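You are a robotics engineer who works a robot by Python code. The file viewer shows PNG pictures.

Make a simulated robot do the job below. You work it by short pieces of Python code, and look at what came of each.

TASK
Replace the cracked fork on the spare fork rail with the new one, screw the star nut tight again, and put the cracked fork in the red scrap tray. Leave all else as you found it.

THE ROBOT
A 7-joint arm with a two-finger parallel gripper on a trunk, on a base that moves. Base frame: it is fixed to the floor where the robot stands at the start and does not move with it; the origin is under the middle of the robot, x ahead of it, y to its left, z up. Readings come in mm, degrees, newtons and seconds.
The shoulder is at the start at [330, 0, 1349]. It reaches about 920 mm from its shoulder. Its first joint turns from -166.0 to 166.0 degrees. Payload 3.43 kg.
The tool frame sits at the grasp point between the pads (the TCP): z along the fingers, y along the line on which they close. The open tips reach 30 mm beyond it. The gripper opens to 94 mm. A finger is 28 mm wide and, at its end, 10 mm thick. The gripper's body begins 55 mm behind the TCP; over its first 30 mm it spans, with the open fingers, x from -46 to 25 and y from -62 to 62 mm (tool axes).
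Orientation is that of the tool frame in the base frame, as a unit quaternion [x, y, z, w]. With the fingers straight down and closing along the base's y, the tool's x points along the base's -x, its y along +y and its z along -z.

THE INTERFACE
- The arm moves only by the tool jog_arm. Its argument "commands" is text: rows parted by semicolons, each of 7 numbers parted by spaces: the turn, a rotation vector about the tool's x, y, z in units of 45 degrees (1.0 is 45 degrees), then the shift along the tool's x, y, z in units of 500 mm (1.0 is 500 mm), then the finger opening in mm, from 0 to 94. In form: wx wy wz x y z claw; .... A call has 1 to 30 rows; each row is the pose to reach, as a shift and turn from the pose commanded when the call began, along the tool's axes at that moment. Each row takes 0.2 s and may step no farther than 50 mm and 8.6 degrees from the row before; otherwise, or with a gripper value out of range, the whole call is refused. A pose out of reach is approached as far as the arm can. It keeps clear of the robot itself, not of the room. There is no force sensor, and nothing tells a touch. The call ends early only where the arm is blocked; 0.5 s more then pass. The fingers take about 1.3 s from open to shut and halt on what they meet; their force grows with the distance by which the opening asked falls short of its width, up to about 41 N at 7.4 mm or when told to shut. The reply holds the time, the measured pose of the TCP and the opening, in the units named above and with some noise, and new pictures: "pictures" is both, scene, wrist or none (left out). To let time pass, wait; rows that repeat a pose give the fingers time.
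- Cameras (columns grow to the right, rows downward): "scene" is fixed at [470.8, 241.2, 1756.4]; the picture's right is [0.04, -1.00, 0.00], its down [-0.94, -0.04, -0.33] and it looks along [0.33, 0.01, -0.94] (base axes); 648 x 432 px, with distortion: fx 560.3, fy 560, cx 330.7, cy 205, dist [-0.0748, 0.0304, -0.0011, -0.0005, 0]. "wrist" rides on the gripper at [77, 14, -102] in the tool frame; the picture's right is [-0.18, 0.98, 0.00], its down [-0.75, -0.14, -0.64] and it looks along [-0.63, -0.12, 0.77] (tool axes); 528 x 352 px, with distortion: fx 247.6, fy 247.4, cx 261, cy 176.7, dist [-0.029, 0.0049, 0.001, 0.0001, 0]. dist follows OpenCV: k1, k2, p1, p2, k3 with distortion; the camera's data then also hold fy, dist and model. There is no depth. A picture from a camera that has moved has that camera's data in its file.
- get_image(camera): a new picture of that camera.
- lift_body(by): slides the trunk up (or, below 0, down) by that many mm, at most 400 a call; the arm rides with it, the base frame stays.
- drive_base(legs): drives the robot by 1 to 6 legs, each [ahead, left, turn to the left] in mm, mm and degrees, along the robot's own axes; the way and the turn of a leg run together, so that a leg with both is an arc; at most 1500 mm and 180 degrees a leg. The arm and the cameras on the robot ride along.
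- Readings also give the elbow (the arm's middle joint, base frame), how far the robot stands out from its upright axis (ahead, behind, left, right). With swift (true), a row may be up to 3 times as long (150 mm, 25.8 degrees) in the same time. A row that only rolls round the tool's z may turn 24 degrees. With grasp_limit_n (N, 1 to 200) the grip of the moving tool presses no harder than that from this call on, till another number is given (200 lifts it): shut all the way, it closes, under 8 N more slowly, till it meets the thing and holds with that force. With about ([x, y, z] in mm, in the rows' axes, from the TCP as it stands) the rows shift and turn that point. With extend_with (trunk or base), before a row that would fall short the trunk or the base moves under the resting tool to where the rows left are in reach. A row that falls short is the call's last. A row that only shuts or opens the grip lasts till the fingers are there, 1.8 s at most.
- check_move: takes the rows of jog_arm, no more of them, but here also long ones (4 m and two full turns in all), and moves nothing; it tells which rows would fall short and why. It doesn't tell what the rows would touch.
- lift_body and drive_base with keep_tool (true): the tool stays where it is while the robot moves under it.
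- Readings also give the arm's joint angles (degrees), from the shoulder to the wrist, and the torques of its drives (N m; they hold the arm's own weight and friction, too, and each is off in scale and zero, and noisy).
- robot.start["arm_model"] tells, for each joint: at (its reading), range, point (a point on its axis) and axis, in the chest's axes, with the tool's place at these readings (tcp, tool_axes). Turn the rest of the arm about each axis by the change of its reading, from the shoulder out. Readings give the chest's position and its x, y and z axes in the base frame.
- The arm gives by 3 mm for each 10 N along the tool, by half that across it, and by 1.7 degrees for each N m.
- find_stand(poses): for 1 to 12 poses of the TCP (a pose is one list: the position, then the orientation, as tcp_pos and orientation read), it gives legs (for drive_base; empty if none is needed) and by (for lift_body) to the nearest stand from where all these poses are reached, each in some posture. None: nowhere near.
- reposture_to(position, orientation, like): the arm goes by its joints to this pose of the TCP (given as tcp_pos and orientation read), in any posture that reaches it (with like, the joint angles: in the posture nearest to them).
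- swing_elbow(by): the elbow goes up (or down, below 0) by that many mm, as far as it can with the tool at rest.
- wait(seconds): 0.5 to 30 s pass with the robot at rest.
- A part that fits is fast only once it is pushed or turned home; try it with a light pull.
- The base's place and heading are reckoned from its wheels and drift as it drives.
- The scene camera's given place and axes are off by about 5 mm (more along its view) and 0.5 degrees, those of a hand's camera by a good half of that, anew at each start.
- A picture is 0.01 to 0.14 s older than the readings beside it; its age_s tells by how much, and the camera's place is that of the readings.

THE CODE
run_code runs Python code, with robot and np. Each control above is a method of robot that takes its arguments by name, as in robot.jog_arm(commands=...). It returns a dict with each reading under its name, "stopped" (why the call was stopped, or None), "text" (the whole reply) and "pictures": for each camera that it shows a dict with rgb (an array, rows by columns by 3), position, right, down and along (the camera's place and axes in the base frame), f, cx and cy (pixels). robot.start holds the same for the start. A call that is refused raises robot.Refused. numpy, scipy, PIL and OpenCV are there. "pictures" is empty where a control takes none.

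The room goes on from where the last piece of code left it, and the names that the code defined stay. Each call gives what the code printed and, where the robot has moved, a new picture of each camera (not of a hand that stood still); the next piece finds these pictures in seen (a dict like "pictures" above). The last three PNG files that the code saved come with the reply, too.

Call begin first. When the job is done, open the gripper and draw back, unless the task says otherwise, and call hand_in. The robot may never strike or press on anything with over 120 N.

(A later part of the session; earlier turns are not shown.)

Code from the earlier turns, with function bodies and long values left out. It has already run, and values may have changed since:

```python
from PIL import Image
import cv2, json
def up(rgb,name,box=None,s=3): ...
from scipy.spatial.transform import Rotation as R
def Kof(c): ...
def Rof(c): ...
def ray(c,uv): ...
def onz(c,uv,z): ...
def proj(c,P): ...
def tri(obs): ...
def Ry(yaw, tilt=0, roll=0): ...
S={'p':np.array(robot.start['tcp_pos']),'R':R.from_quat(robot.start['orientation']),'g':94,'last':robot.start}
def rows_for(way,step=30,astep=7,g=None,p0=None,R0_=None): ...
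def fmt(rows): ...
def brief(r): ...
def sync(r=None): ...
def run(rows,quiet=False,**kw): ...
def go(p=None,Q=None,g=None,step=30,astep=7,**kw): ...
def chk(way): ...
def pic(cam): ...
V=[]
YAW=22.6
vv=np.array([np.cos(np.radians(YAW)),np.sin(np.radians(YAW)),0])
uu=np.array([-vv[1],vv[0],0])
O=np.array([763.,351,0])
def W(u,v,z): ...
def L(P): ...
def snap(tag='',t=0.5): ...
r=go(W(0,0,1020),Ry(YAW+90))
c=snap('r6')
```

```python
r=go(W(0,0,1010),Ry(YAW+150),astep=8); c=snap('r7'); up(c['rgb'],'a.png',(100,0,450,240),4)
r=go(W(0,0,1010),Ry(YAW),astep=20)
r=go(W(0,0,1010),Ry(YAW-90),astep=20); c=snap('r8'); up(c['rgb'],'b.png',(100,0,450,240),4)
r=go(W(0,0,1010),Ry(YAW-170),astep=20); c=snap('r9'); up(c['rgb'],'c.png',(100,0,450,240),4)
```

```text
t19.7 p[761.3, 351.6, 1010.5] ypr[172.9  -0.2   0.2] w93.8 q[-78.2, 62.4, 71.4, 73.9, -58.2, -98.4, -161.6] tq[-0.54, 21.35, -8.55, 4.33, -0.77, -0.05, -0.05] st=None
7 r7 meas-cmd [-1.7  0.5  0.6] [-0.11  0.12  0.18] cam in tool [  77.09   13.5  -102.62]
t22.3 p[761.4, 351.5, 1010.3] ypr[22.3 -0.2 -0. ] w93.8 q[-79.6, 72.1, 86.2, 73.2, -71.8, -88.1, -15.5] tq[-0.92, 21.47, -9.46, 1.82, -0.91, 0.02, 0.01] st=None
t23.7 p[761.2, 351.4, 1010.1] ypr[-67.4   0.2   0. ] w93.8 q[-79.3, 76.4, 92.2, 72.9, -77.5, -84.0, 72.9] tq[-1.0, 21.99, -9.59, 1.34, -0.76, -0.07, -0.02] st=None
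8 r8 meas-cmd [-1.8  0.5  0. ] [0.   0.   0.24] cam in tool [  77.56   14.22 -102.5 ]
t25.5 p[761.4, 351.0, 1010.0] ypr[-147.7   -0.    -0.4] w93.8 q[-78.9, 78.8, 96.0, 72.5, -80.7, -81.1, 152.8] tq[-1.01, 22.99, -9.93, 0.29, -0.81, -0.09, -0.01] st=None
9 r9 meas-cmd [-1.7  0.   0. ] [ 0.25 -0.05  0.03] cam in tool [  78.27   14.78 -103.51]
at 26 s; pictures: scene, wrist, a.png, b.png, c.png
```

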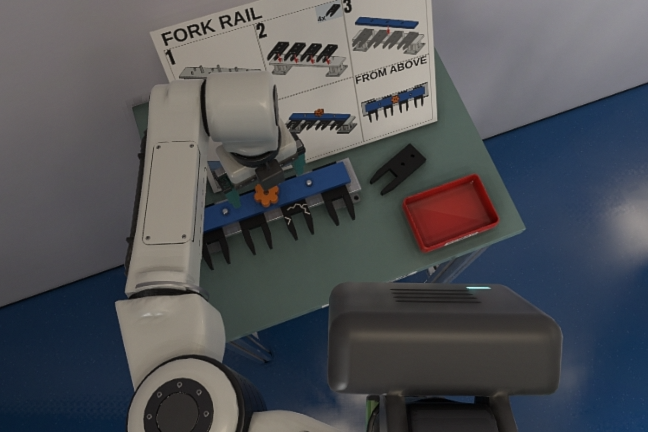

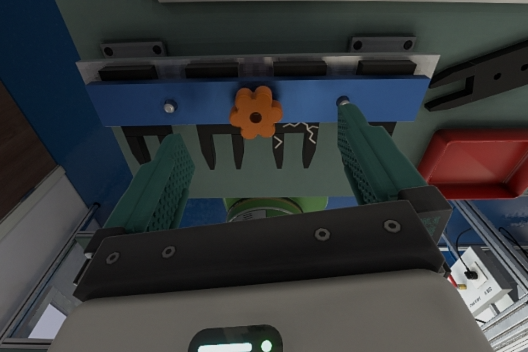

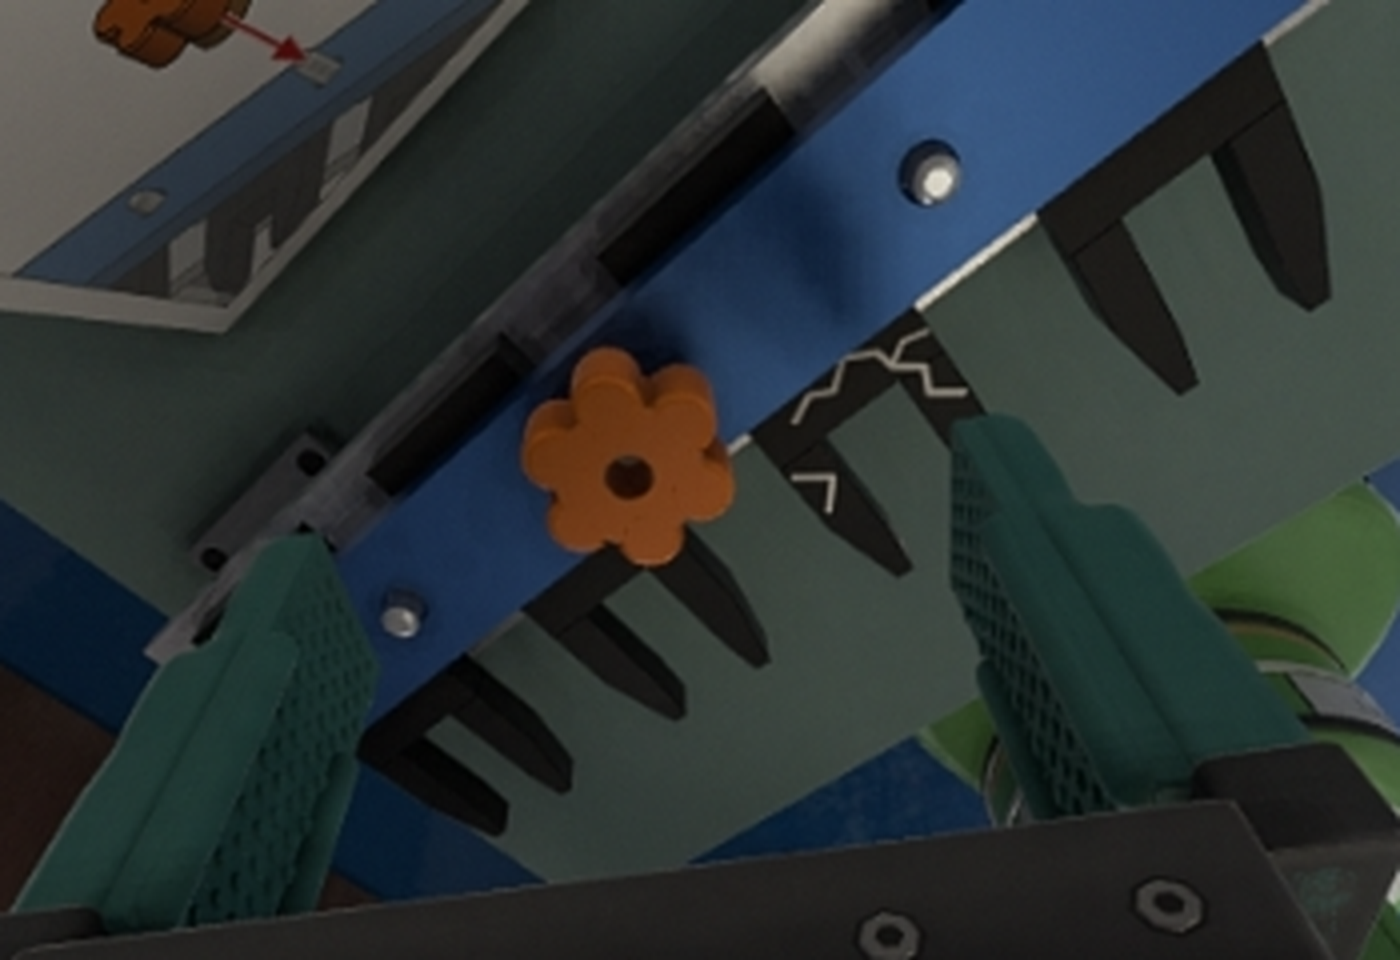

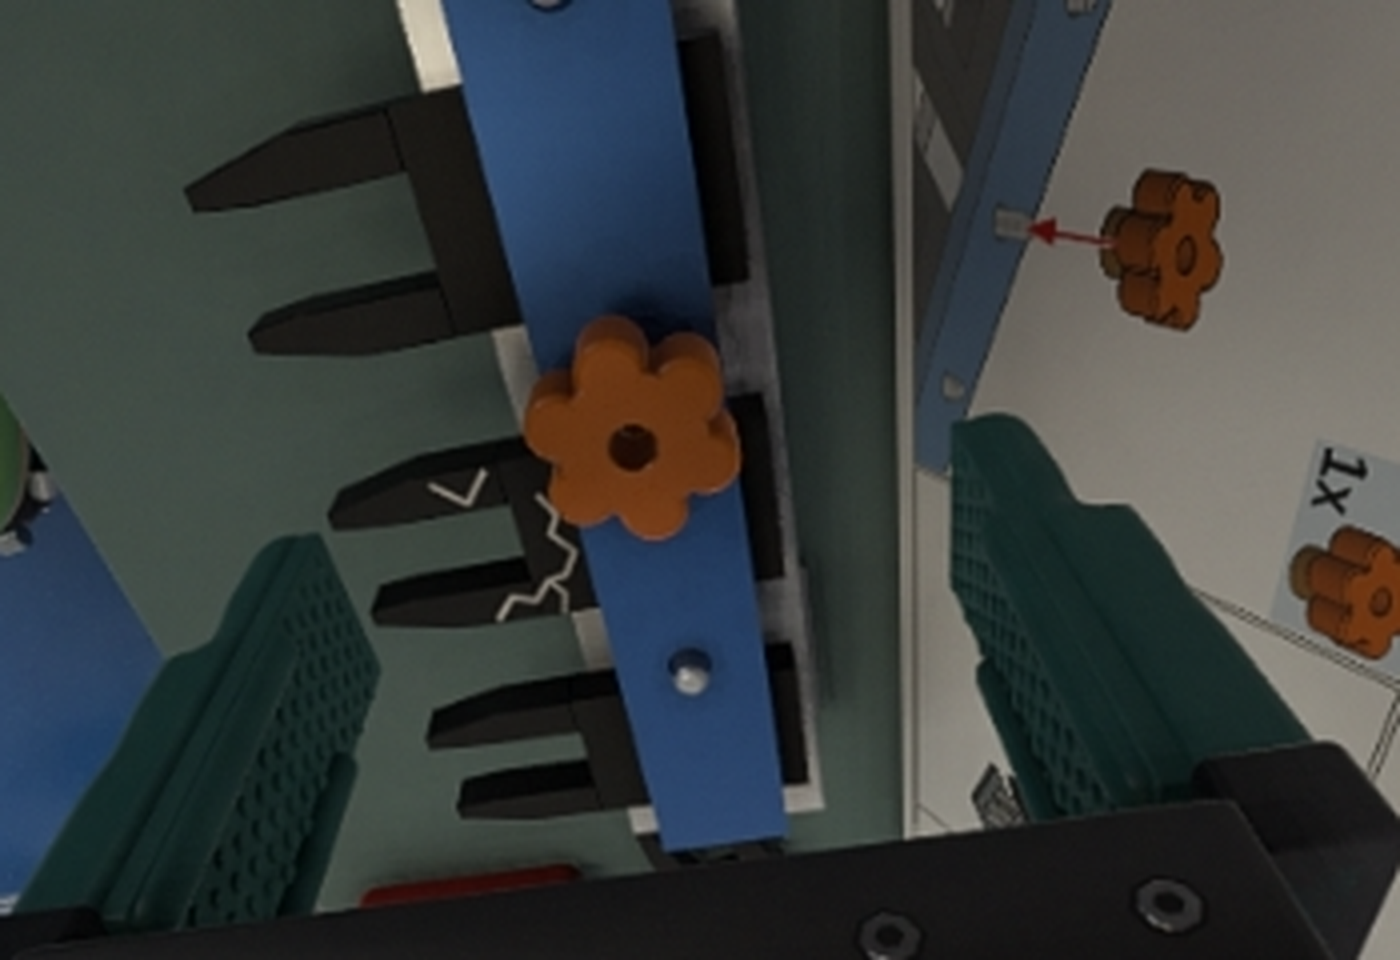

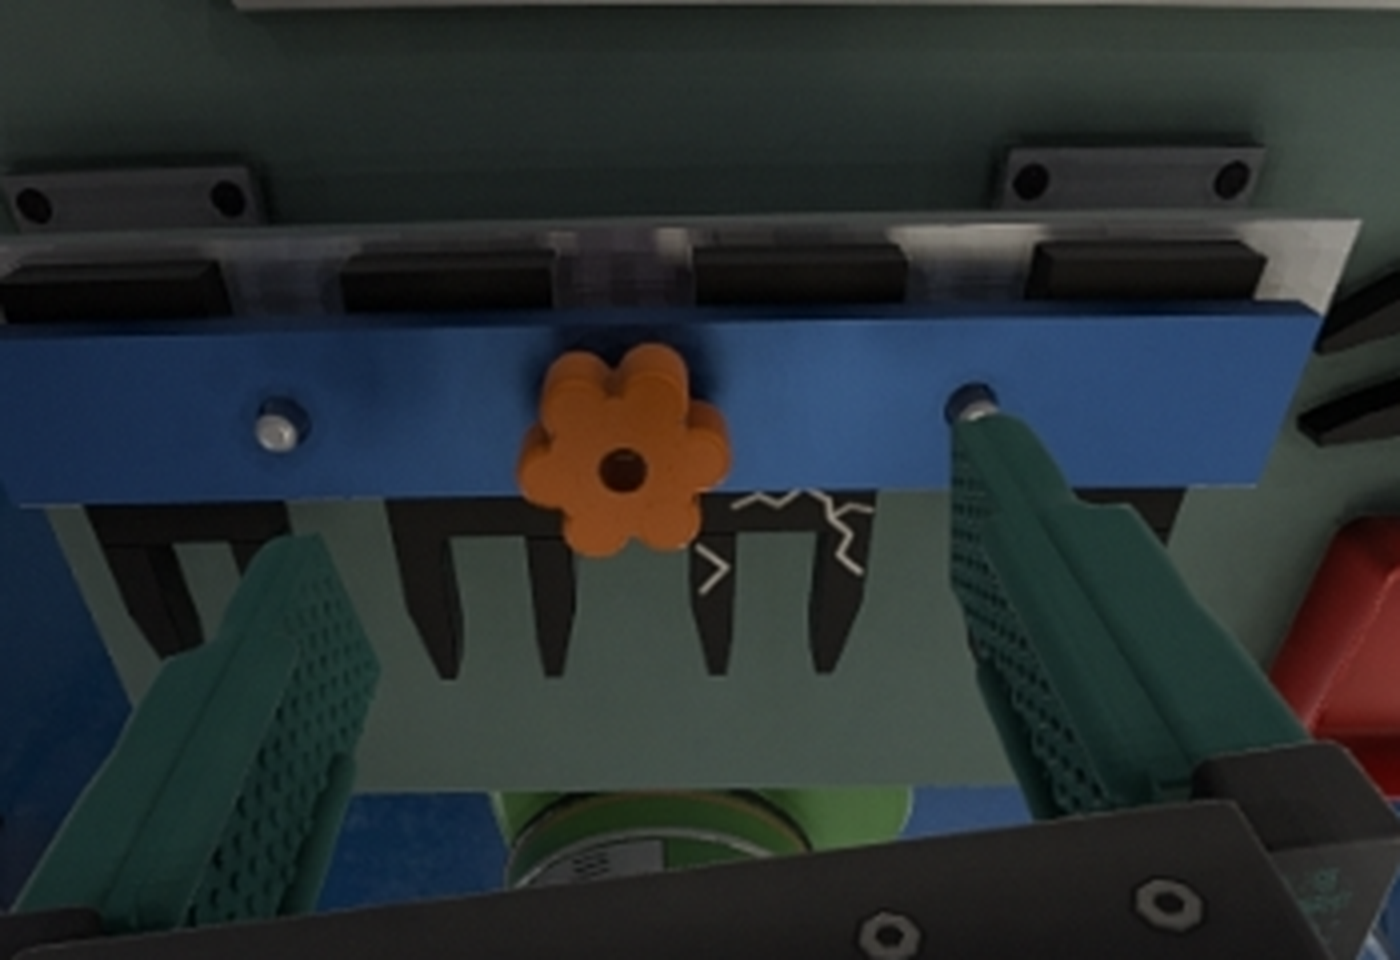

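```python
from scipy.optimize import least_squares
def c4(X,Y): return (100+X/4-0.375,Y/4-0.375)
def c2(X,Y): return (X/2-0.25,Y/2-0.25)
raw={
'N':{4:(714,739),5:(653,407),6:(648,457),7:(628,477),8:(632,447),9:(623,470),1:(853,163),2:(532,219)},
'PR':{4:(432,725),5:(307,432),6:(568,20),7:(937,182),8:(691,678),1:(662,176),2:(385,228)},
'PL':{5:(1028,297),6:(699,674),7:(401,621),9:(276,432),1:(1001,116),2:(688,172)},
'C1':{4:(582,513),5:(485,126),6:(836,243),7:(832,479),8:(468,503),9:(727,567),1:(773,38),2:(463,102)},
'C2':{4:(497,578),5:(384,232),6:(757,122),7:(893,364),8:(553,585),9:(833,513)},
'C3':{4:(591,573),5:(505,222),6:(756,254),7:(796,423),8:(541,496),9:(734,507)},
'C4':{4:(445,529),5:(311,154),6:(834,57),7:(965,391),8:(501,619),9:(860,573)},
'bBR':{5:(80,551),9:(1320,317),8:(785,836),1:(527,231),2:(283,277)},
'bFR':{9:(1255,485),8:(664,850),1:(514,156),2:(248,213)},
'bBL':{4:(1270,642),5:(1357,317),6:(672,839),2:(831,181)},
'bFL':{4:(1300,515),6:(790,826),9:(22,506),2:(843,97)},
'bolt':{4:(354,506),5:(238,217),1:(581,85),2:(350,134)},
'h1':{0:(535,295),1:(311,213),2:(126,250)},
'h2':{0:(564,279),1:(340,192),2:(148,233)},
'postBR':{0:(460,354),1:(251,295),2:(94,324)},
}
OBS={k:{i:(c2(*x) if i<=2 else c4(*x)) for i,x in d.items()} for k,d in raw.items()}
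Rc_t=Rof({'right':[-0.1829,0.9832,0.0019],'down':[-0.7542,-0.139,-0.6418],'along':[-0.6307,-0.1189,0.7668]})
def toolpose(c,mode):
    if mode=='cam':
        Rt=Rof(c)@Rc_t.T; return c['position']-Rt@np.array([77.5,14.3,-102.3]),Rt
    if mode=='tcp': return c['tp'],R.from_quat(c['tq']).as_matrix()
    if mode=='cmd': return c['cp'],c['cR'].as_matrix()
def mkcam(c,mode,m):
    P,Rt=toolpose(c,mode); Rc=Rt@R.from_rotvec(np.radians(m[3:6])).as_matrix()@Rc_t
    d=dict(c); d['position']=P+Rt@(np.array([77.5,14.3,-102.3])+m[:3]); d['right'],d['down'],d['along']=Rc.T; return d
V[0]['cp']=np.array([760.,80,1060]);V[0]['cR']=Ry(22.6);V[0]['tp']=np.array([757.1,80.1,1060.9])
def BA(mode,OBS):
    ks=list(OBS); x0=np.concatenate([np.zeros(6)]+[tri([(V[i],uv) for i,uv in OBS[k].items()])[0] for k in ks])
    def f(x):
        cams={i:mkcam(V[i],mode,x[:6]) for i in set(i for k in ks for i in OBS[k])}
        return np.concatenate([proj(cams[i],x[6+3*j:9+3*j])[0]-uv for j,k in enumerate(ks) for i,uv in OBS[k].items()]+[x[:3]/3*0.5,x[3:6]/0.3*0.5])
    s=least_squares(f,x0,loss='soft_l1',f_scale=0.7)
    print(mode,'rms',np.sqrt(np.mean(s.fun**2)),'mount',s.x[:6])
    return s.x[:6],{k:s.x[6+3*j:9+3*j] for j,k in enumerate(ks)}
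res={m:BA(m,OBS) for m in ('cam','tcp','cmd')}
for k in OBS: print(k,*[L(res[m][1][k]) for m in res])
```

```text
cam rms 0.6562363361723282 mount [ 2.43  0.93  0.57 -0.22  0.16  0.13]
tcp rms 0.6932813091042596 mount [ 0.51  2.41  0.54 -0.12  0.55  0.7 ]
cmd rms 0.4512566730649332 mount [ 2.71  1.86  0.   -0.18  0.16  0.43]
N [  4.97  -2.54 944.42] [  4.22  -2.27 944.52] [  3.54  -0.65 943.56]
PR [-65.23  -2.27 924.02] [-65.72  -2.68 924.28] [-67.36  -0.66 923.09]
PL [ 75.13  -2.58 924.58] [ 74.12  -2.09 923.81] [ 74.    -0.53 923.3 ]
C1 [-17.48 -45.49 909.38] [-17.81 -45.22 908.91] [-18.88 -44.01 907.95]
C2 [-41.78 -31.98 908.71] [-42.13 -32.19 908.48] [-43.49 -30.5  907.57]
C3 [-18.54 -29.25 909.15] [-19.1  -29.25 908.89] [-20.15 -27.65 908.07]
C4 [-49.91 -47.26 908.76] [-50.09 -47.63 908.13] [-51.58 -45.96 907.63]
bBR [-130.11   16.01  919.06] [-130.64   14.93  917.67] [-132.15   17.13  918.14]
bFR [-130.1   -20.13  918.85] [-130.11  -20.59  917.6 ] [-131.87  -19.1   917.95]
bBL [140.17  14.89 918.31] [139.6   16.64 917.75] [141.31  18.39 915.95]
bFL [138.25 -20.65 918.95] [137.53 -19.46 919.85] [138.29 -18.94 918.37]
bolt [-91.52 -30.53 852.79] [-92.35 -31.11 853.06] [-94.02 -29.27 850.88]
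h1 [-257.47    5.81  861.78] [-259.93    4.66  859.07] [-261.49    6.7   860.35]
h2 [-235.42   -2.54  861.58] [-237.64   -3.47  858.87] [-239.23   -1.56  860.  ]
postBR [-327.3    55.01  855.48] [-330.68   53.73  852.93] [-332.19   56.17  854.48]
at 26 s; pictures: none, as the robot has not moved
```

```python
MNT,PT=res['cmd']
def cam(c): return mkcam(c,'cmd',MNT)
O=np.array([*PT['N'][:2],0.])
from PIL import ImageDraw
def ortho(c,z,u0,u1,v0,v1,s=6,gam=0.7,grid=10,raw_=False):
    # image: u decreasing to the right, v increasing upward (as seen from robot/above)
    C=cam(c) if 'cp' in c else c
    us=u1-(np.arange(int((u1-u0)*s))+.5)/s; vs=v1-(np.arange(int((v1-v0)*s))+.5)/s
    U,Vv=np.meshgrid(us,vs); P=O+U[...,None]*uu+Vv[...,None]*vv+np.array([0,0,z])
    uv=pj(C,P.reshape(-1,3)).reshape(*U.shape,2).astype(np.float32)
    im=cv2.remap(c['rgb'],uv[...,0],uv[...,1],cv2.INTER_CUBIC)
    if raw_: return im,us,vs
    im=(255*(im/255.)**gam).astype(np.uint8); im=Image.fromarray(im); d=ImageDraw.Draw(im,'RGBA')
    if grid:
        for u in range(int(np.ceil(u0/grid))*grid,int(u1)+1,grid):
            d.line([((u1-u)*s,0),((u1-u)*s,im.height)],fill=(255,255,0,60)); d.text(((u1-u)*s+2,2),str(u),fill=(255,255,0,255))
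        for v in range(int(np.ceil(v0/grid))*grid,int(v1)+1,grid):
            d.line([(0,(v1-v)*s),(im.width,(v1-v)*s)],fill=(255,255,0,60)); d.text((2,(v1-v)*s+2),str(v),fill=(255,255,0,255))
    return im
def pj(c,P):
    X=(np.atleast_2d(P)-c['position'])@Rof(c); x=X[:,0]/X[:,2];y=X[:,1]/X[:,2];r2=x*x+y*y;k1,k2,p1,p2,k3=c['dist']
    f=1+k1*r2+k2*r2*r2
    return np.stack([c['f']*(x*f+2*p1*x*y+p2*(r2+2*x*x))+c['cx'],c['fy']*(y*f+p1*(r2+2*y*y)+2*p2*x*y)+c['cy']],1)
def tile(ims,name,n=3):
    w=max(i.width for i in ims);h=max(i.height for i in ims);n=min(n,len(ims));m=(len(ims)+n-1)//n
    T=Image.new('RGB',(w*n,h*m))
    for k,i in enumerate(ims): T.paste(i,(k%n*w,k//n*h))
    T.save(name)
tile([ortho(V[i],943.6,-30,30,-30,30,7) for i in (4,5,6,7,8,9)],'a.png')
tile([ortho(V[i],908,-80,10,-100,40,5,0.5) for i in (4,6,9)],'b.png')
tile([ortho(V[i],860,-290,-160,-70,50,5,0.5) for i in (0,1)],'c.png')
# finger tips in the tool frame
C=cam(V[5]); Rt=V[5]['cR']
for XY,y in [((319,536),-46.9),((380,668),-46.9),((952,425),46.9),((952,590),46.9)]:
    o,d=ray(C,c4(*XY)); o=Rt.inv().apply(o-V[5]['cp']); d=Rt.inv().apply(d)
    print(o+d*(y-o[1])/d[1], o+d*(30-o[2])/d[2])
```

```text
[ 15.37 -46.9   29.8 ] [ 15.27 -46.99  30.  ]
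[-10.59 -46.9   30.04] [-10.56 -46.88  30.  ]
[16.54 46.9  26.99] [15.05 47.62 30.  ]
[-10.83  46.9   26.85] [-13.04  47.65  30.  ]
at 26 s; pictures: a.png, b.png, c.png
```

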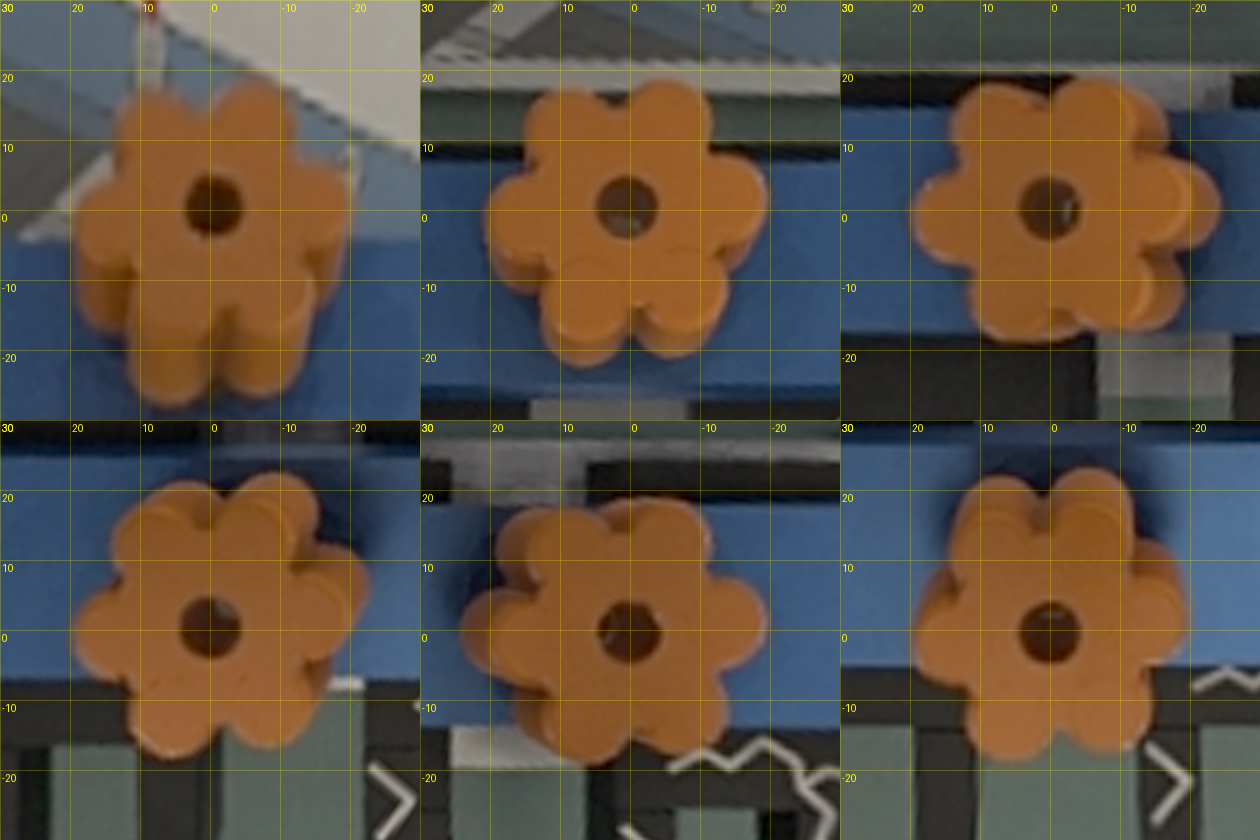

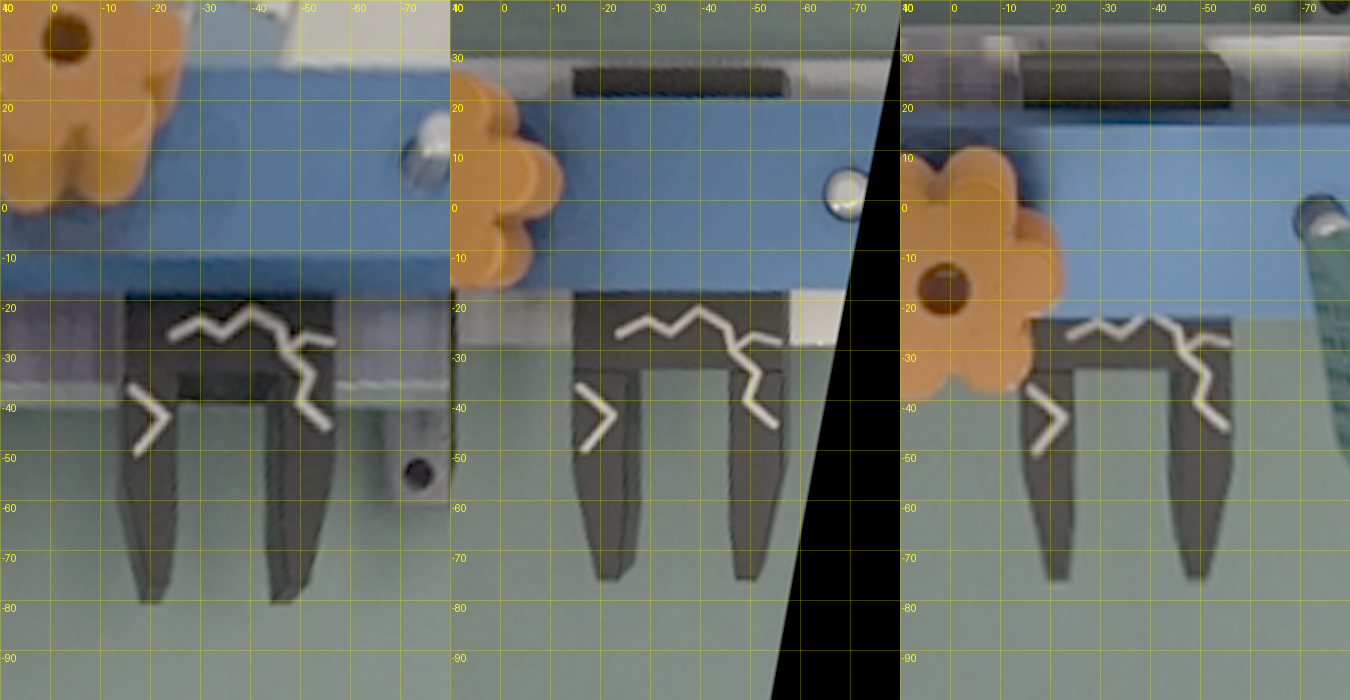

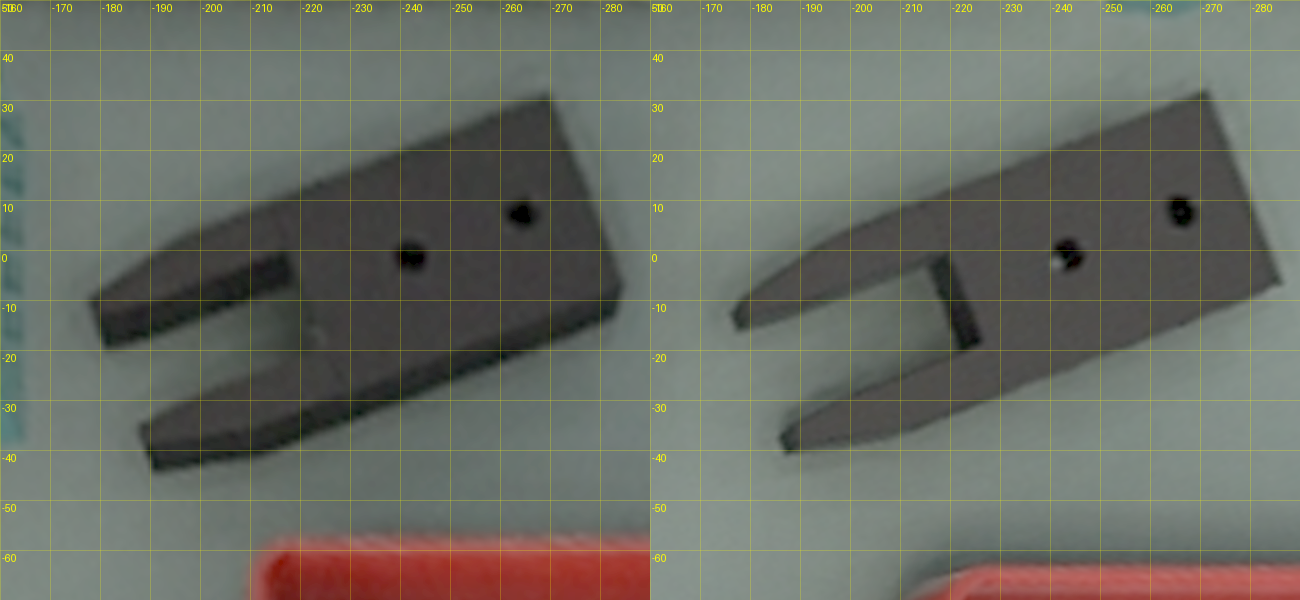

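```python
def crop(c,box=(170,70,370,230),s=5,gam=0.8):
    im=Image.fromarray((255*(c['rgb']/255.)**gam).astype(np.uint8)).crop(box); return im.resize((im.width*s,im.height*s),Image.LANCZOS)
r=go(W(0,0,990),Ry(YAW-146),g=60,astep=8)
r=go(W(0,0,956),Ry(YAW-146),g=60,step=12); c=snap('nut open')
crop(c).save('a.png')
ortho(c,943.6,-35,35,-35,35,10).save('b.png')
```

```text
t27.0 p[761.9, 353.3, 989.1] ypr[-123.4   -0.    -0.2] w60.0 q[-78.9, 76.3, 95.8, 70.8, -78.8, -80.4, 129.7] tq[-1.23, 22.67, -9.07, 1.47, -0.75, 0.08, -0.02] st=None
t28.2 p[759.0, 354.5, 955.8] ypr[-123.4   -0.2   -0.1] w60.0 q[-78.2, 73.3, 96.7, 68.1, -76.6, -78.1, 131.1] tq[-1.01, 22.65, -9.09, 1.86, -0.83, -0.02, -0.06] st=None
10 nut open meas-cmd [-1.94  0.49  0.1 ] [-0.11  0.2   0.02] cam in tool [  77.02   14.92 -103.4 ]
at 29 s; pictures: scene, wrist, a.png, b.png
```

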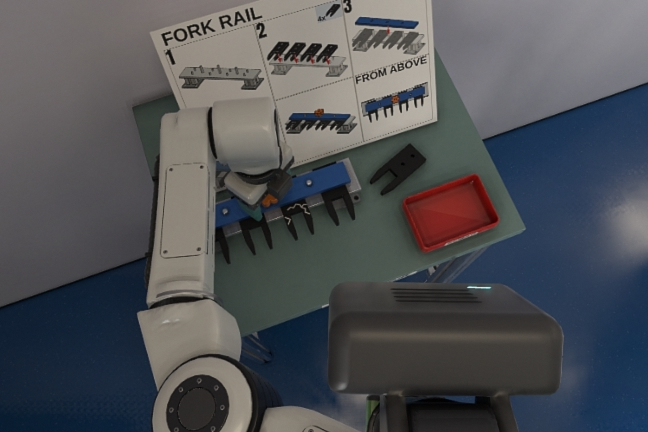

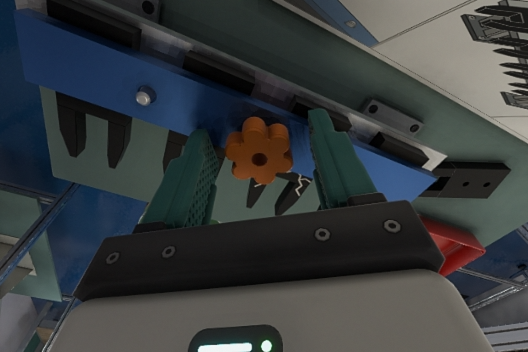

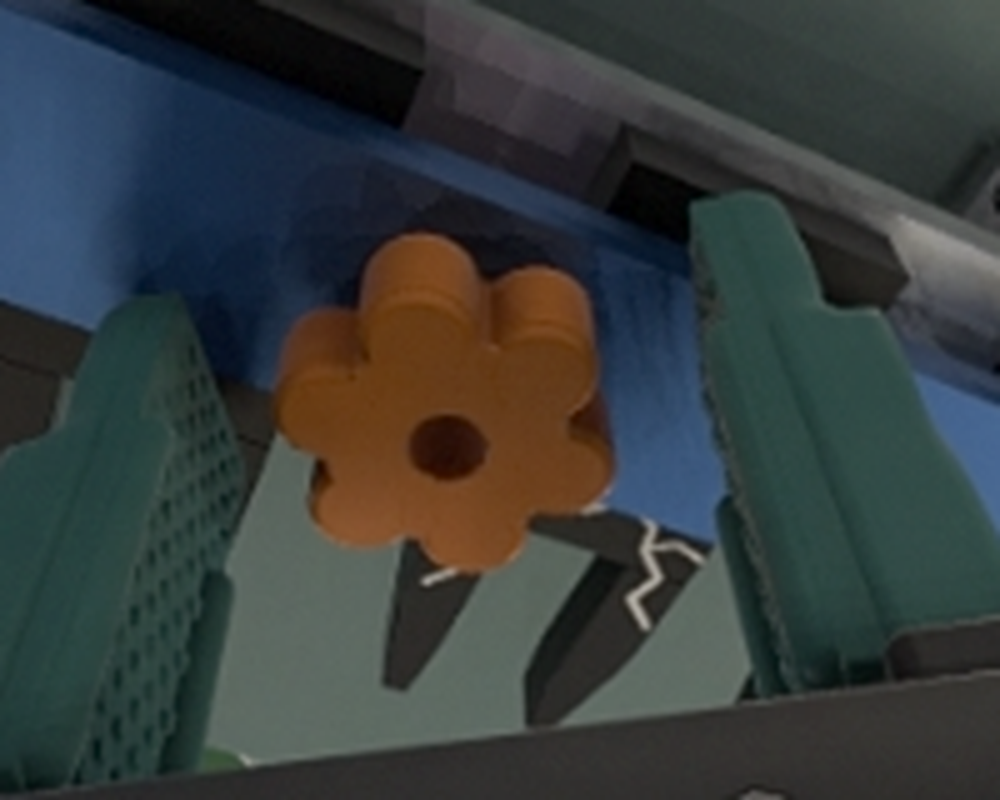

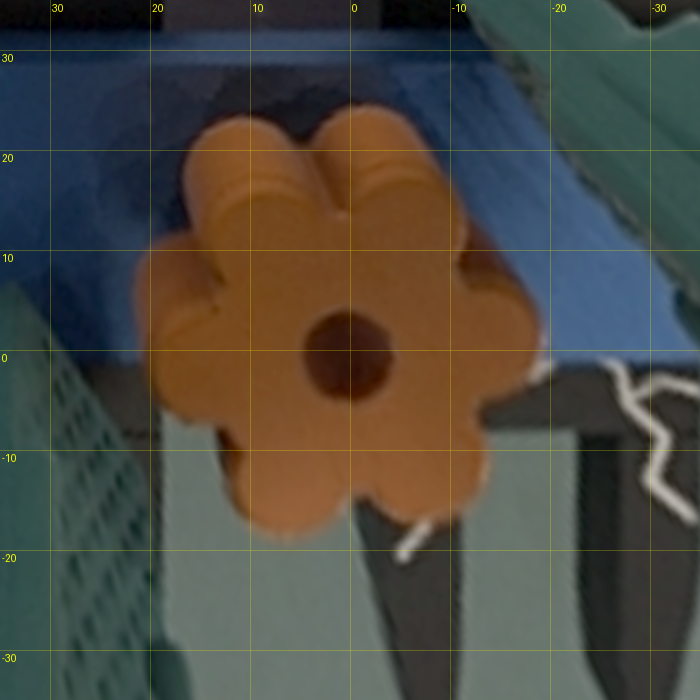

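```python
def grip(g,**kw):
    return run([(S['p'],S['R'],g)],**kw)
r=grip(0); c=snap('nut closed'); im1=crop(c,s=3)
for a in (3,6,10,15,22,30,45,60):
    r=go(W(0,0,956+a/360*1.5),Ry(YAW-146+a),astep=4)
c=snap('nut 60'); tile([im1,crop(c,s=3)],'a.png')
```

```text
t30.1 p[759.1, 354.9, 956.0] ypr[-123.4   -0.1   -0.2] w35.5 q[-78.1, 73.3, 96.6, 68.0, -76.6, -78.1, 131.1] tq[0.01, 22.71, -9.71, 1.09, -1.01, 0.32, 0.02] st=None
11 nut closed meas-cmd [-1.94  0.89  0.  ] [-0.06  0.36  0.02] cam in tool [  77.08   14.67 -103.3 ]
t31.1 p[759.1, 354.9, 956.0] ypr[-120.8   -0.1   -0.2] w35.5 q[-78.2, 73.1, 96.4, 68.0, -76.4, -78.3, 128.5] tq[-0.04, 23.47, -10.61, 1.83, -0.94, 0.51, -0.15] st=None
t32.3 p[759.1, 354.9, 956.0] ypr[-117.3   -0.2   -0.3] w35.5 q[-78.2, 72.9, 96.1, 68.0, -76.1, -78.5, 125.2] tq[-1.21, 24.76, -11.12, 2.12, -1.08, -0.04, -0.06] st=None
t33.3 p[759.1, 354.9, 956.0] ypr[-113.4   -0.1   -0.5] w35.5 q[-78.2, 72.7, 95.7, 68.0, -75.7, -78.8, 121.2] tq[-0.43, 25.42, -10.8, 1.37, -1.18, 0.1, -0.02] st=None
t34.0 p[759.1, 355.0, 956.0] ypr[-108.6   -0.    -0.2] w35.5 q[-78.2, 73.2, 96.4, 68.1, -76.5, -78.3, 116.3] tq[-0.71, 25.83, -12.3, 1.58, -1.16, 0.12, -0.14] st=None
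t34.9 p[759.1, 355.0, 956.0] ypr[-101.4   -0.    -0.2] w35.5 q[-78.3, 72.8, 95.7, 68.1, -75.9, -78.8, 109.3] tq[-1.14, 25.36, -12.54, 2.11, -1.13, 0.15, -0.06] st=None
t35.6 p[759.1, 355.0, 956.1] ypr[-93.6  -0.3  -0.2] w35.5 q[-78.4, 72.3, 95.0, 68.1, -75.3, -79.3, 101.7] tq[-1.37, 24.61, -11.48, 1.85, -0.94, 0.22, -0.1] st=None
t36.7 p[759.1, 355.0, 956.1] ypr[-78.6  -0.1  -0.3] w35.5 q[-78.4, 72.1, 94.8, 68.0, -75.2, -79.4, 86.9] tq[-0.29, 24.69, -11.24, 1.5, -0.93, 0.3, -0.05] st=None
t37.9 p[759.1, 355.0, 956.2] ypr[-63.6  -0.1  -0.1] w35.5 q[-78.6, 71.2, 93.3, 68.3, -73.7, -80.4, 71.9] tq[-0.06, 24.91, -12.08, 2.22, -1.21, 0.08, -0.04] st=None
12 nut 60 meas-cmd [-2.04  0.99 -0.05] [-0.1   0.06 -0.2 ] cam in tool [  77.3    14.14 -102.11]
at 38 s; pictures: scene, wrist, a.png
```

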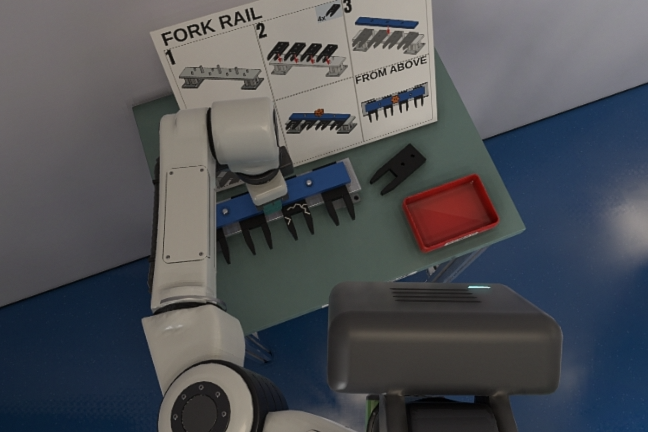

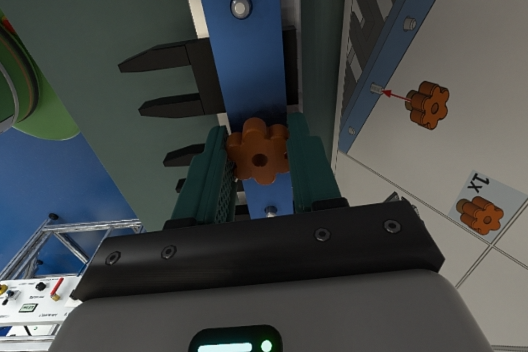

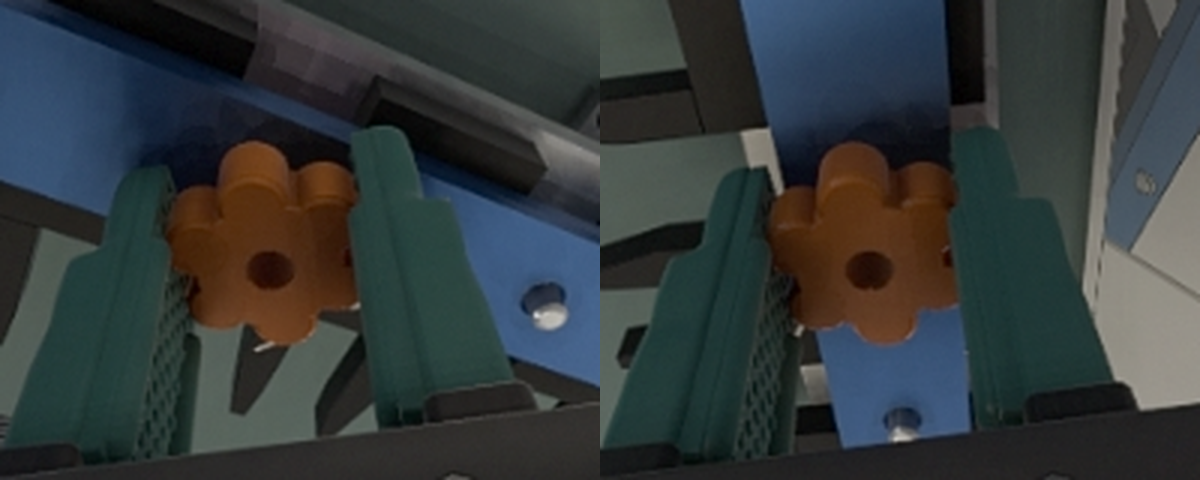

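```python
for a in (120,180,240,300):
    r=go(W(0,0,956+a/360*1.5),Ry(YAW-146+a),astep=10)
c=snap('nut 300'); im1=crop(c,s=3)
r=grip(60); 
r=go(W(0,0,956),Ry(YAW+154))
r=go(W(0,0,956),Ry(YAW+4),astep=22)
r=go(W(0,0,956),Ry(YAW-146),astep=22)
c=snap('nut open 2'); tile([im1,crop(c,s=3),crop(V[10],s=3)],'a.png')
def hole(c,guess=(259.5,159),rad=13):
    g=c['rgb'].astype(float)[...,0]; s=4
    x0,y0=int(guess[0])-rad,int(guess[1])-rad
    sub=cv2.resize(g[y0:y0+2*rad+1,x0:x0+2*rad+1],None,fx=s,fy=s,interpolation=cv2.INTER_CUBIC)
    lo,hi=np.percentile(sub,8),np.percentile(sub,75)
    m=(sub<(lo+hi)/2).astype(np.uint8); n,lab,st,ce=cv2.connectedComponentsWithStats(m)
    k=1+np.argmin([np.hypot(*(ce[i]-rad*s))-st[i,4]*0.02 for i in range(1,n)])
    cnt=max(cv2.findContours((lab==k).astype(np.uint8),cv2.RETR_EXTERNAL,cv2.CHAIN_APPROX_NONE)[0],key=len)
    (x,y),ax,an=cv2.fitEllipse(cv2.convexHull(cnt))
    return np.array([x0+(x+.5)/s-.5,y0+(y+.5)/s-.5]),np.array(ax)/s
def nutz(c,guess=(259.5,159)):
    uv,ax=hole(c,guess); o,d=ray(cam(c),uv); o=o-O; t=-(o[:2]@d[:2])/(d[:2]@d[:2]); P=o+d*t; return uv,ax,P
for i in (10,11,12,13,14): print(i,nutz(V[i]))
```

```text
t39.9 p[760.0, 354.6, 955.6] ypr[-3.4 -0.  -0.1] w35.5 q[-79.0, 68.5, 89.1, 68.8, -69.7, -83.1, 12.5] tq[-0.88, 25.2, -11.71, 2.74, -0.89, 0.23, -0.05] st=None
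t41.5 p[760.0, 354.6, 955.8] ypr[56.7  0.   0.2] w35.5 q[-79.0, 65.2, 83.9, 69.2, -64.7, -86.7, -46.3] tq[-0.47, 25.82, -11.83, 3.75, -1.16, 0.14, -0.05] st=None
t43.1 p[760.1, 354.6, 956.0] ypr[116.7   0.2   0.1] w35.5 q[-78.6, 61.0, 77.0, 69.7, -58.5, -91.0, -104.2] tq[-1.47, 25.61, -11.76, 4.75, -1.07, 0.31, 0.01] st=None
t44.7 p[759.7, 354.5, 957.0] ypr[176.7   0.    0.1] w35.5 q[-77.7, 56.2, 69.1, 70.7, -51.3, -95.5, -161.2] tq[-0.66, 25.27, -11.21, 6.3, -1.04, 0.25, -0.09] st=None
13 nut 300 meas-cmd [-1.34  0.49 -0.25] [-0.11  0.    0.08] cam in tool [  77.47   14.64 -102.67]
t46.7 p[760.7, 355.2, 957.6] ypr[176.7   0.    0.1] w60.6 q[-77.6, 56.3, 68.9, 70.6, -51.4, -95.6, -161.1] tq[-0.4, 20.9, -7.49, 4.54, -0.75, 0.09, 0.03] st=None
t47.2 p[758.8, 354.2, 956.8] ypr[176.7   0.    0.1] w60.6 q[-77.6, 56.2, 68.9, 70.4, -51.3, -95.4, -161.0] tq[-0.24, 21.09, -7.81, 4.24, -0.82, 0.01, -0.04] st=None
t49.1 p[758.5, 353.8, 956.9] ypr[26.1 -0.2  0.1] w60.6 q[-79.0, 67.1, 86.9, 69.0, -67.4, -84.5, -16.7] tq[-0.68, 22.58, -8.95, 2.28, -0.77, -0.12, -0.02] st=None
t51.0 p[758.5, 354.3, 957.3] ypr[-123.4    0.    -0.3] w60.6 q[-78.2, 73.4, 96.7, 68.1, -76.7, -78.0, 131.1] tq[-1.66, 23.04, -9.65, 1.77, -0.77, -0.04, -0.08] st=None
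14 nut open 2 meas-cmd [-0.94  1.09  0.9 ] [0.05 0.16 0.22] cam in tool [  76.05   15.29 -103.3 ]
10 (array([259.05, 158.97]), array([13.13, 15.58]), array([ -0.3 ,   0.3 , 944.15]))
11 (array([259.69, 159.54]), array([12.92, 15.91]), array([ -0.05,   0.05, 944.7 ]))
12 (array([259.28, 159.76]), array([13.11, 15.59]), array([ -0.29,  -0.08, 945.16]))
13 (array([259.62, 159.58]), array([12.98, 16.15]), array([  0.03,   0.11, 945.99]))
14 (array([259.96, 160.11]), array([12.99, 15.55]), array([  0.06,  -0.06, 945.25]))
at 52 s; pictures: scene, wrist, a.png
```

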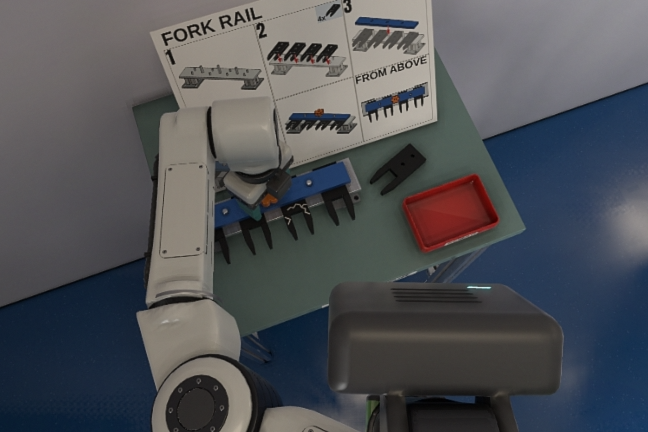

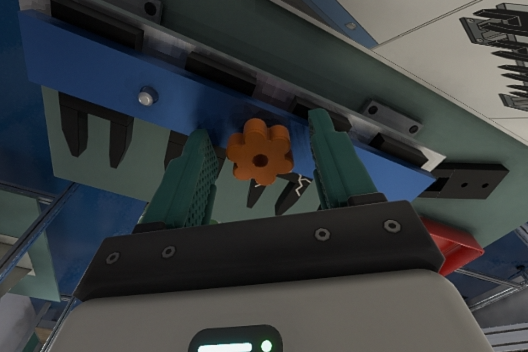

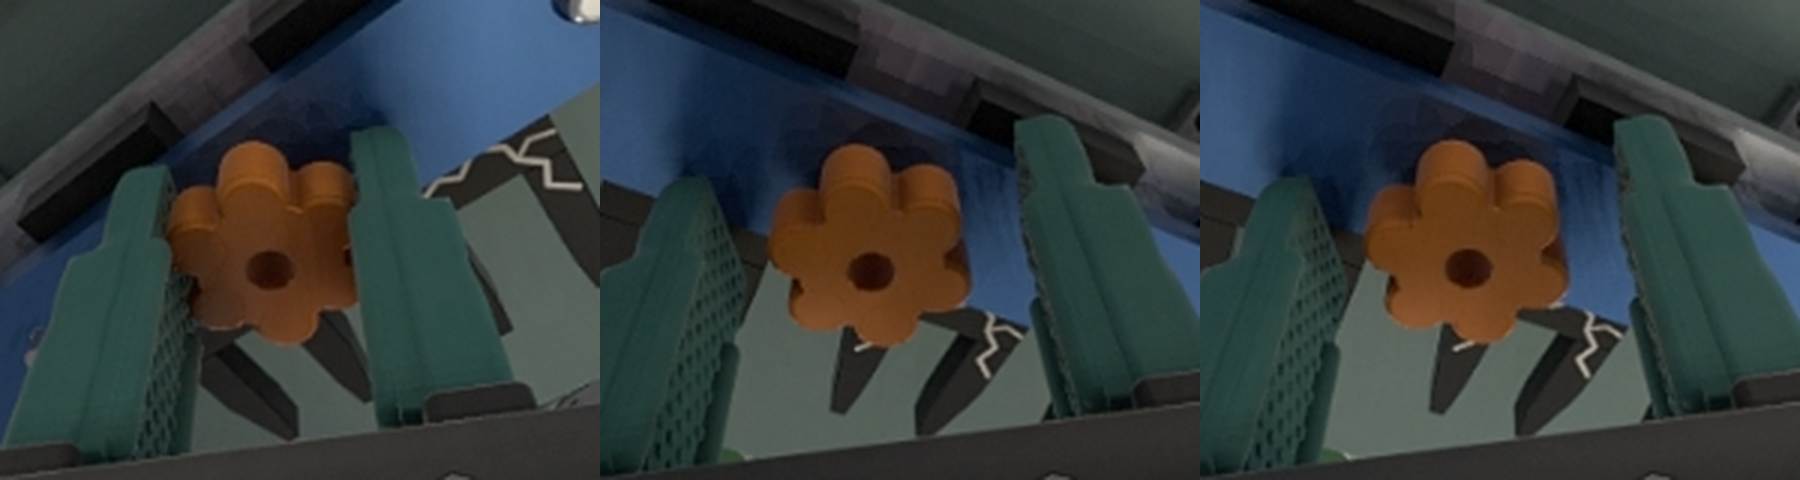

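```python
zn=957.2; turns=300; LOG=[]
def unscrew_stroke(dz=1.25):
    global zn,turns
    go(W(0,0,zn),Ry(YAW-146),g=60,quiet=True)
    r=grip(0,quiet=True); w=r['gripper_width']
    r=go(W(0,0,zn+dz/2),Ry(YAW+4),astep=15,quiet=True)
    r=go(W(0,0,zn+dz),Ry(YAW+154),astep=15,quiet=True); turns+=300; zn+=dz
    r=robot.wait(seconds=0.5); z0=r['tcp_pos'][2]; t0=r['joint torques']
    go(W(0,0,zn+3),Ry(YAW+154),step=1.5,quiet=True); r=robot.wait(seconds=0.5); z1=r['tcp_pos'][2]; t1=r['joint torques']
    print('turns',turns,'w',w,r['gripper_width'],'zn',zn,'z0',z0,'pull',round(z1-z0,2),t0,t1)
    return z1-z0
def rewind():
    go(W(0,0,zn),Ry(YAW+154),quiet=True); grip(56,quiet=True)
    go(W(0,0,zn),Ry(YAW+4),astep=22,quiet=True); go(W(0,0,zn),Ry(YAW-146),astep=22,quiet=True)
    c=snap('open %d'%turns); print(nutz(c))
d=unscrew_stroke(); c=snap('pull'); print(nutz(c)); crop(c).save('a.png')
```

```text
turns 600 w 35.4 35.5 zn 958.45 z0 958.4 pull 0.0 [-1.9, 20.52, -7.18, 3.65, -0.67, -0.66, -0.03] [-1.99, 23.31, -8.58, 5.41, -1.01, -0.78, 0.0]
15 pull meas-cmd [-1.94  0.29 -3.05] [-0.24 -0.22  0.19] cam in tool [  77.32   14.22 -103.33]
(array([259.84, 158.8 ]), array([12.85, 15.57]), array([ -0.  ,  -0.01, 949.43]))
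at 60 s; pictures: scene, wrist, a.png
```

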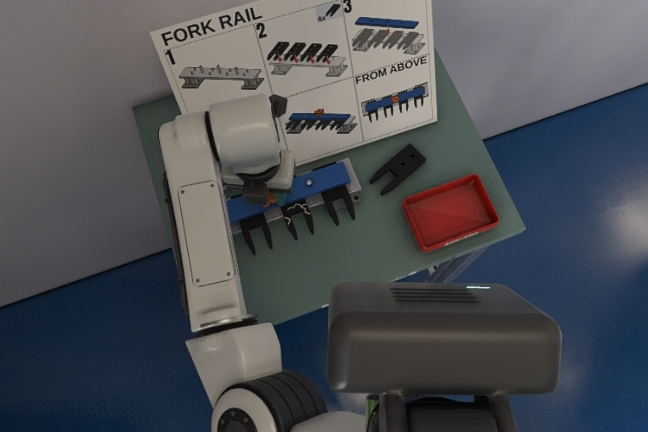

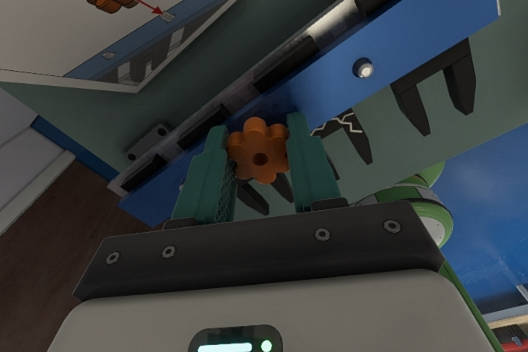

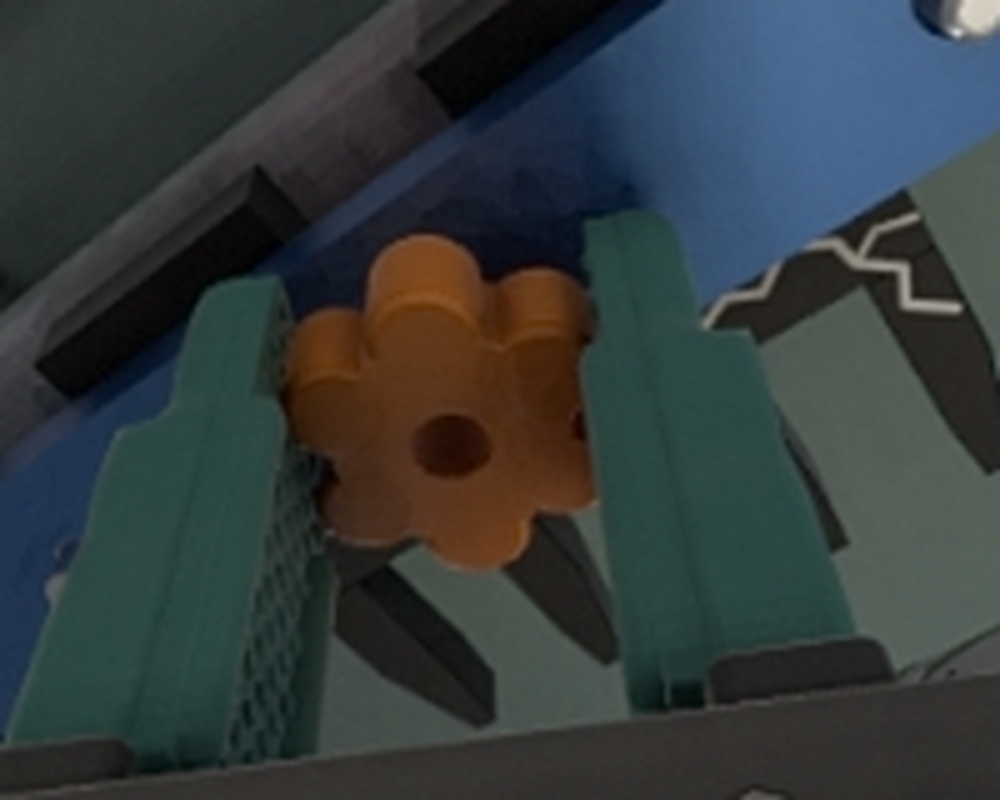

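```python
for k in range(3):
    rewind()
    d=unscrew_stroke()
    if d>0.8: break
c=snap('pull'); print(nutz(c)); crop(c).save('a.png')
```

```text
16 open 600 meas-cmd [-0.24  1.29  0.55] [0.15 0.21 0.12] cam in tool [  77.27   13.9  -103.15]
(array([259.41, 159.83]), array([13.08, 15.61]), array([ -0.16,   0.16, 947.43]))
turns 900 w 35.2 35.2 zn 959.7 z0 960.5 pull 0.0 [-2.0, 20.76, -7.49, 3.58, -0.49, -0.46, 0.03] [-2.07, 23.51, -8.95, 5.33, -1.08, -0.85, -0.01]
17 open 900 meas-cmd [-3.24  0.69  2.  ] [0.2  0.11 0.02] cam in tool [  77.6    14.62 -100.91]
(array([260.48, 157.64]), array([12.75, 15.73]), array([  0.27,  -0.26, 946.55]))
turns 1200 w 35.4 35.4 zn 960.95 z0 961.4 pull -0.5 [-1.0, 21.93, -7.8, 4.0, -0.59, 0.29, 0.11] [-1.12, 25.72, -11.16, 6.28, -1.39, 0.09, 0.01]
18 open 1200 meas-cmd [-1.84  0.09  0.75] [0.25 0.26 0.27] cam in tool [  77.37   15.1  -103.01]
(array([258.84, 158.77]), array([12.88, 15.54]), array([ -0.39,   0.39, 948.91]))
turns 1500 w 35.2 35.2 zn 962.2 z0 961.9 pull 2.4 [-1.1, 21.87, -7.96, 4.41, -0.87, -0.05, 0.03] [-0.74, 21.17, -7.9, 4.55, -0.85, 0.0, 0.04]
19 pull meas-cmd [-1.04 -0.11 -0.9 ] [0.23 0.11 0.08] cam in tool [  77.09   14.74 -102.92]
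(array([259.67, 158.7 ]), array([13.  , 15.79]), array([  0.02,   0.08, 953.08]))
at 103 s; pictures: scene, wrist, a.png
```

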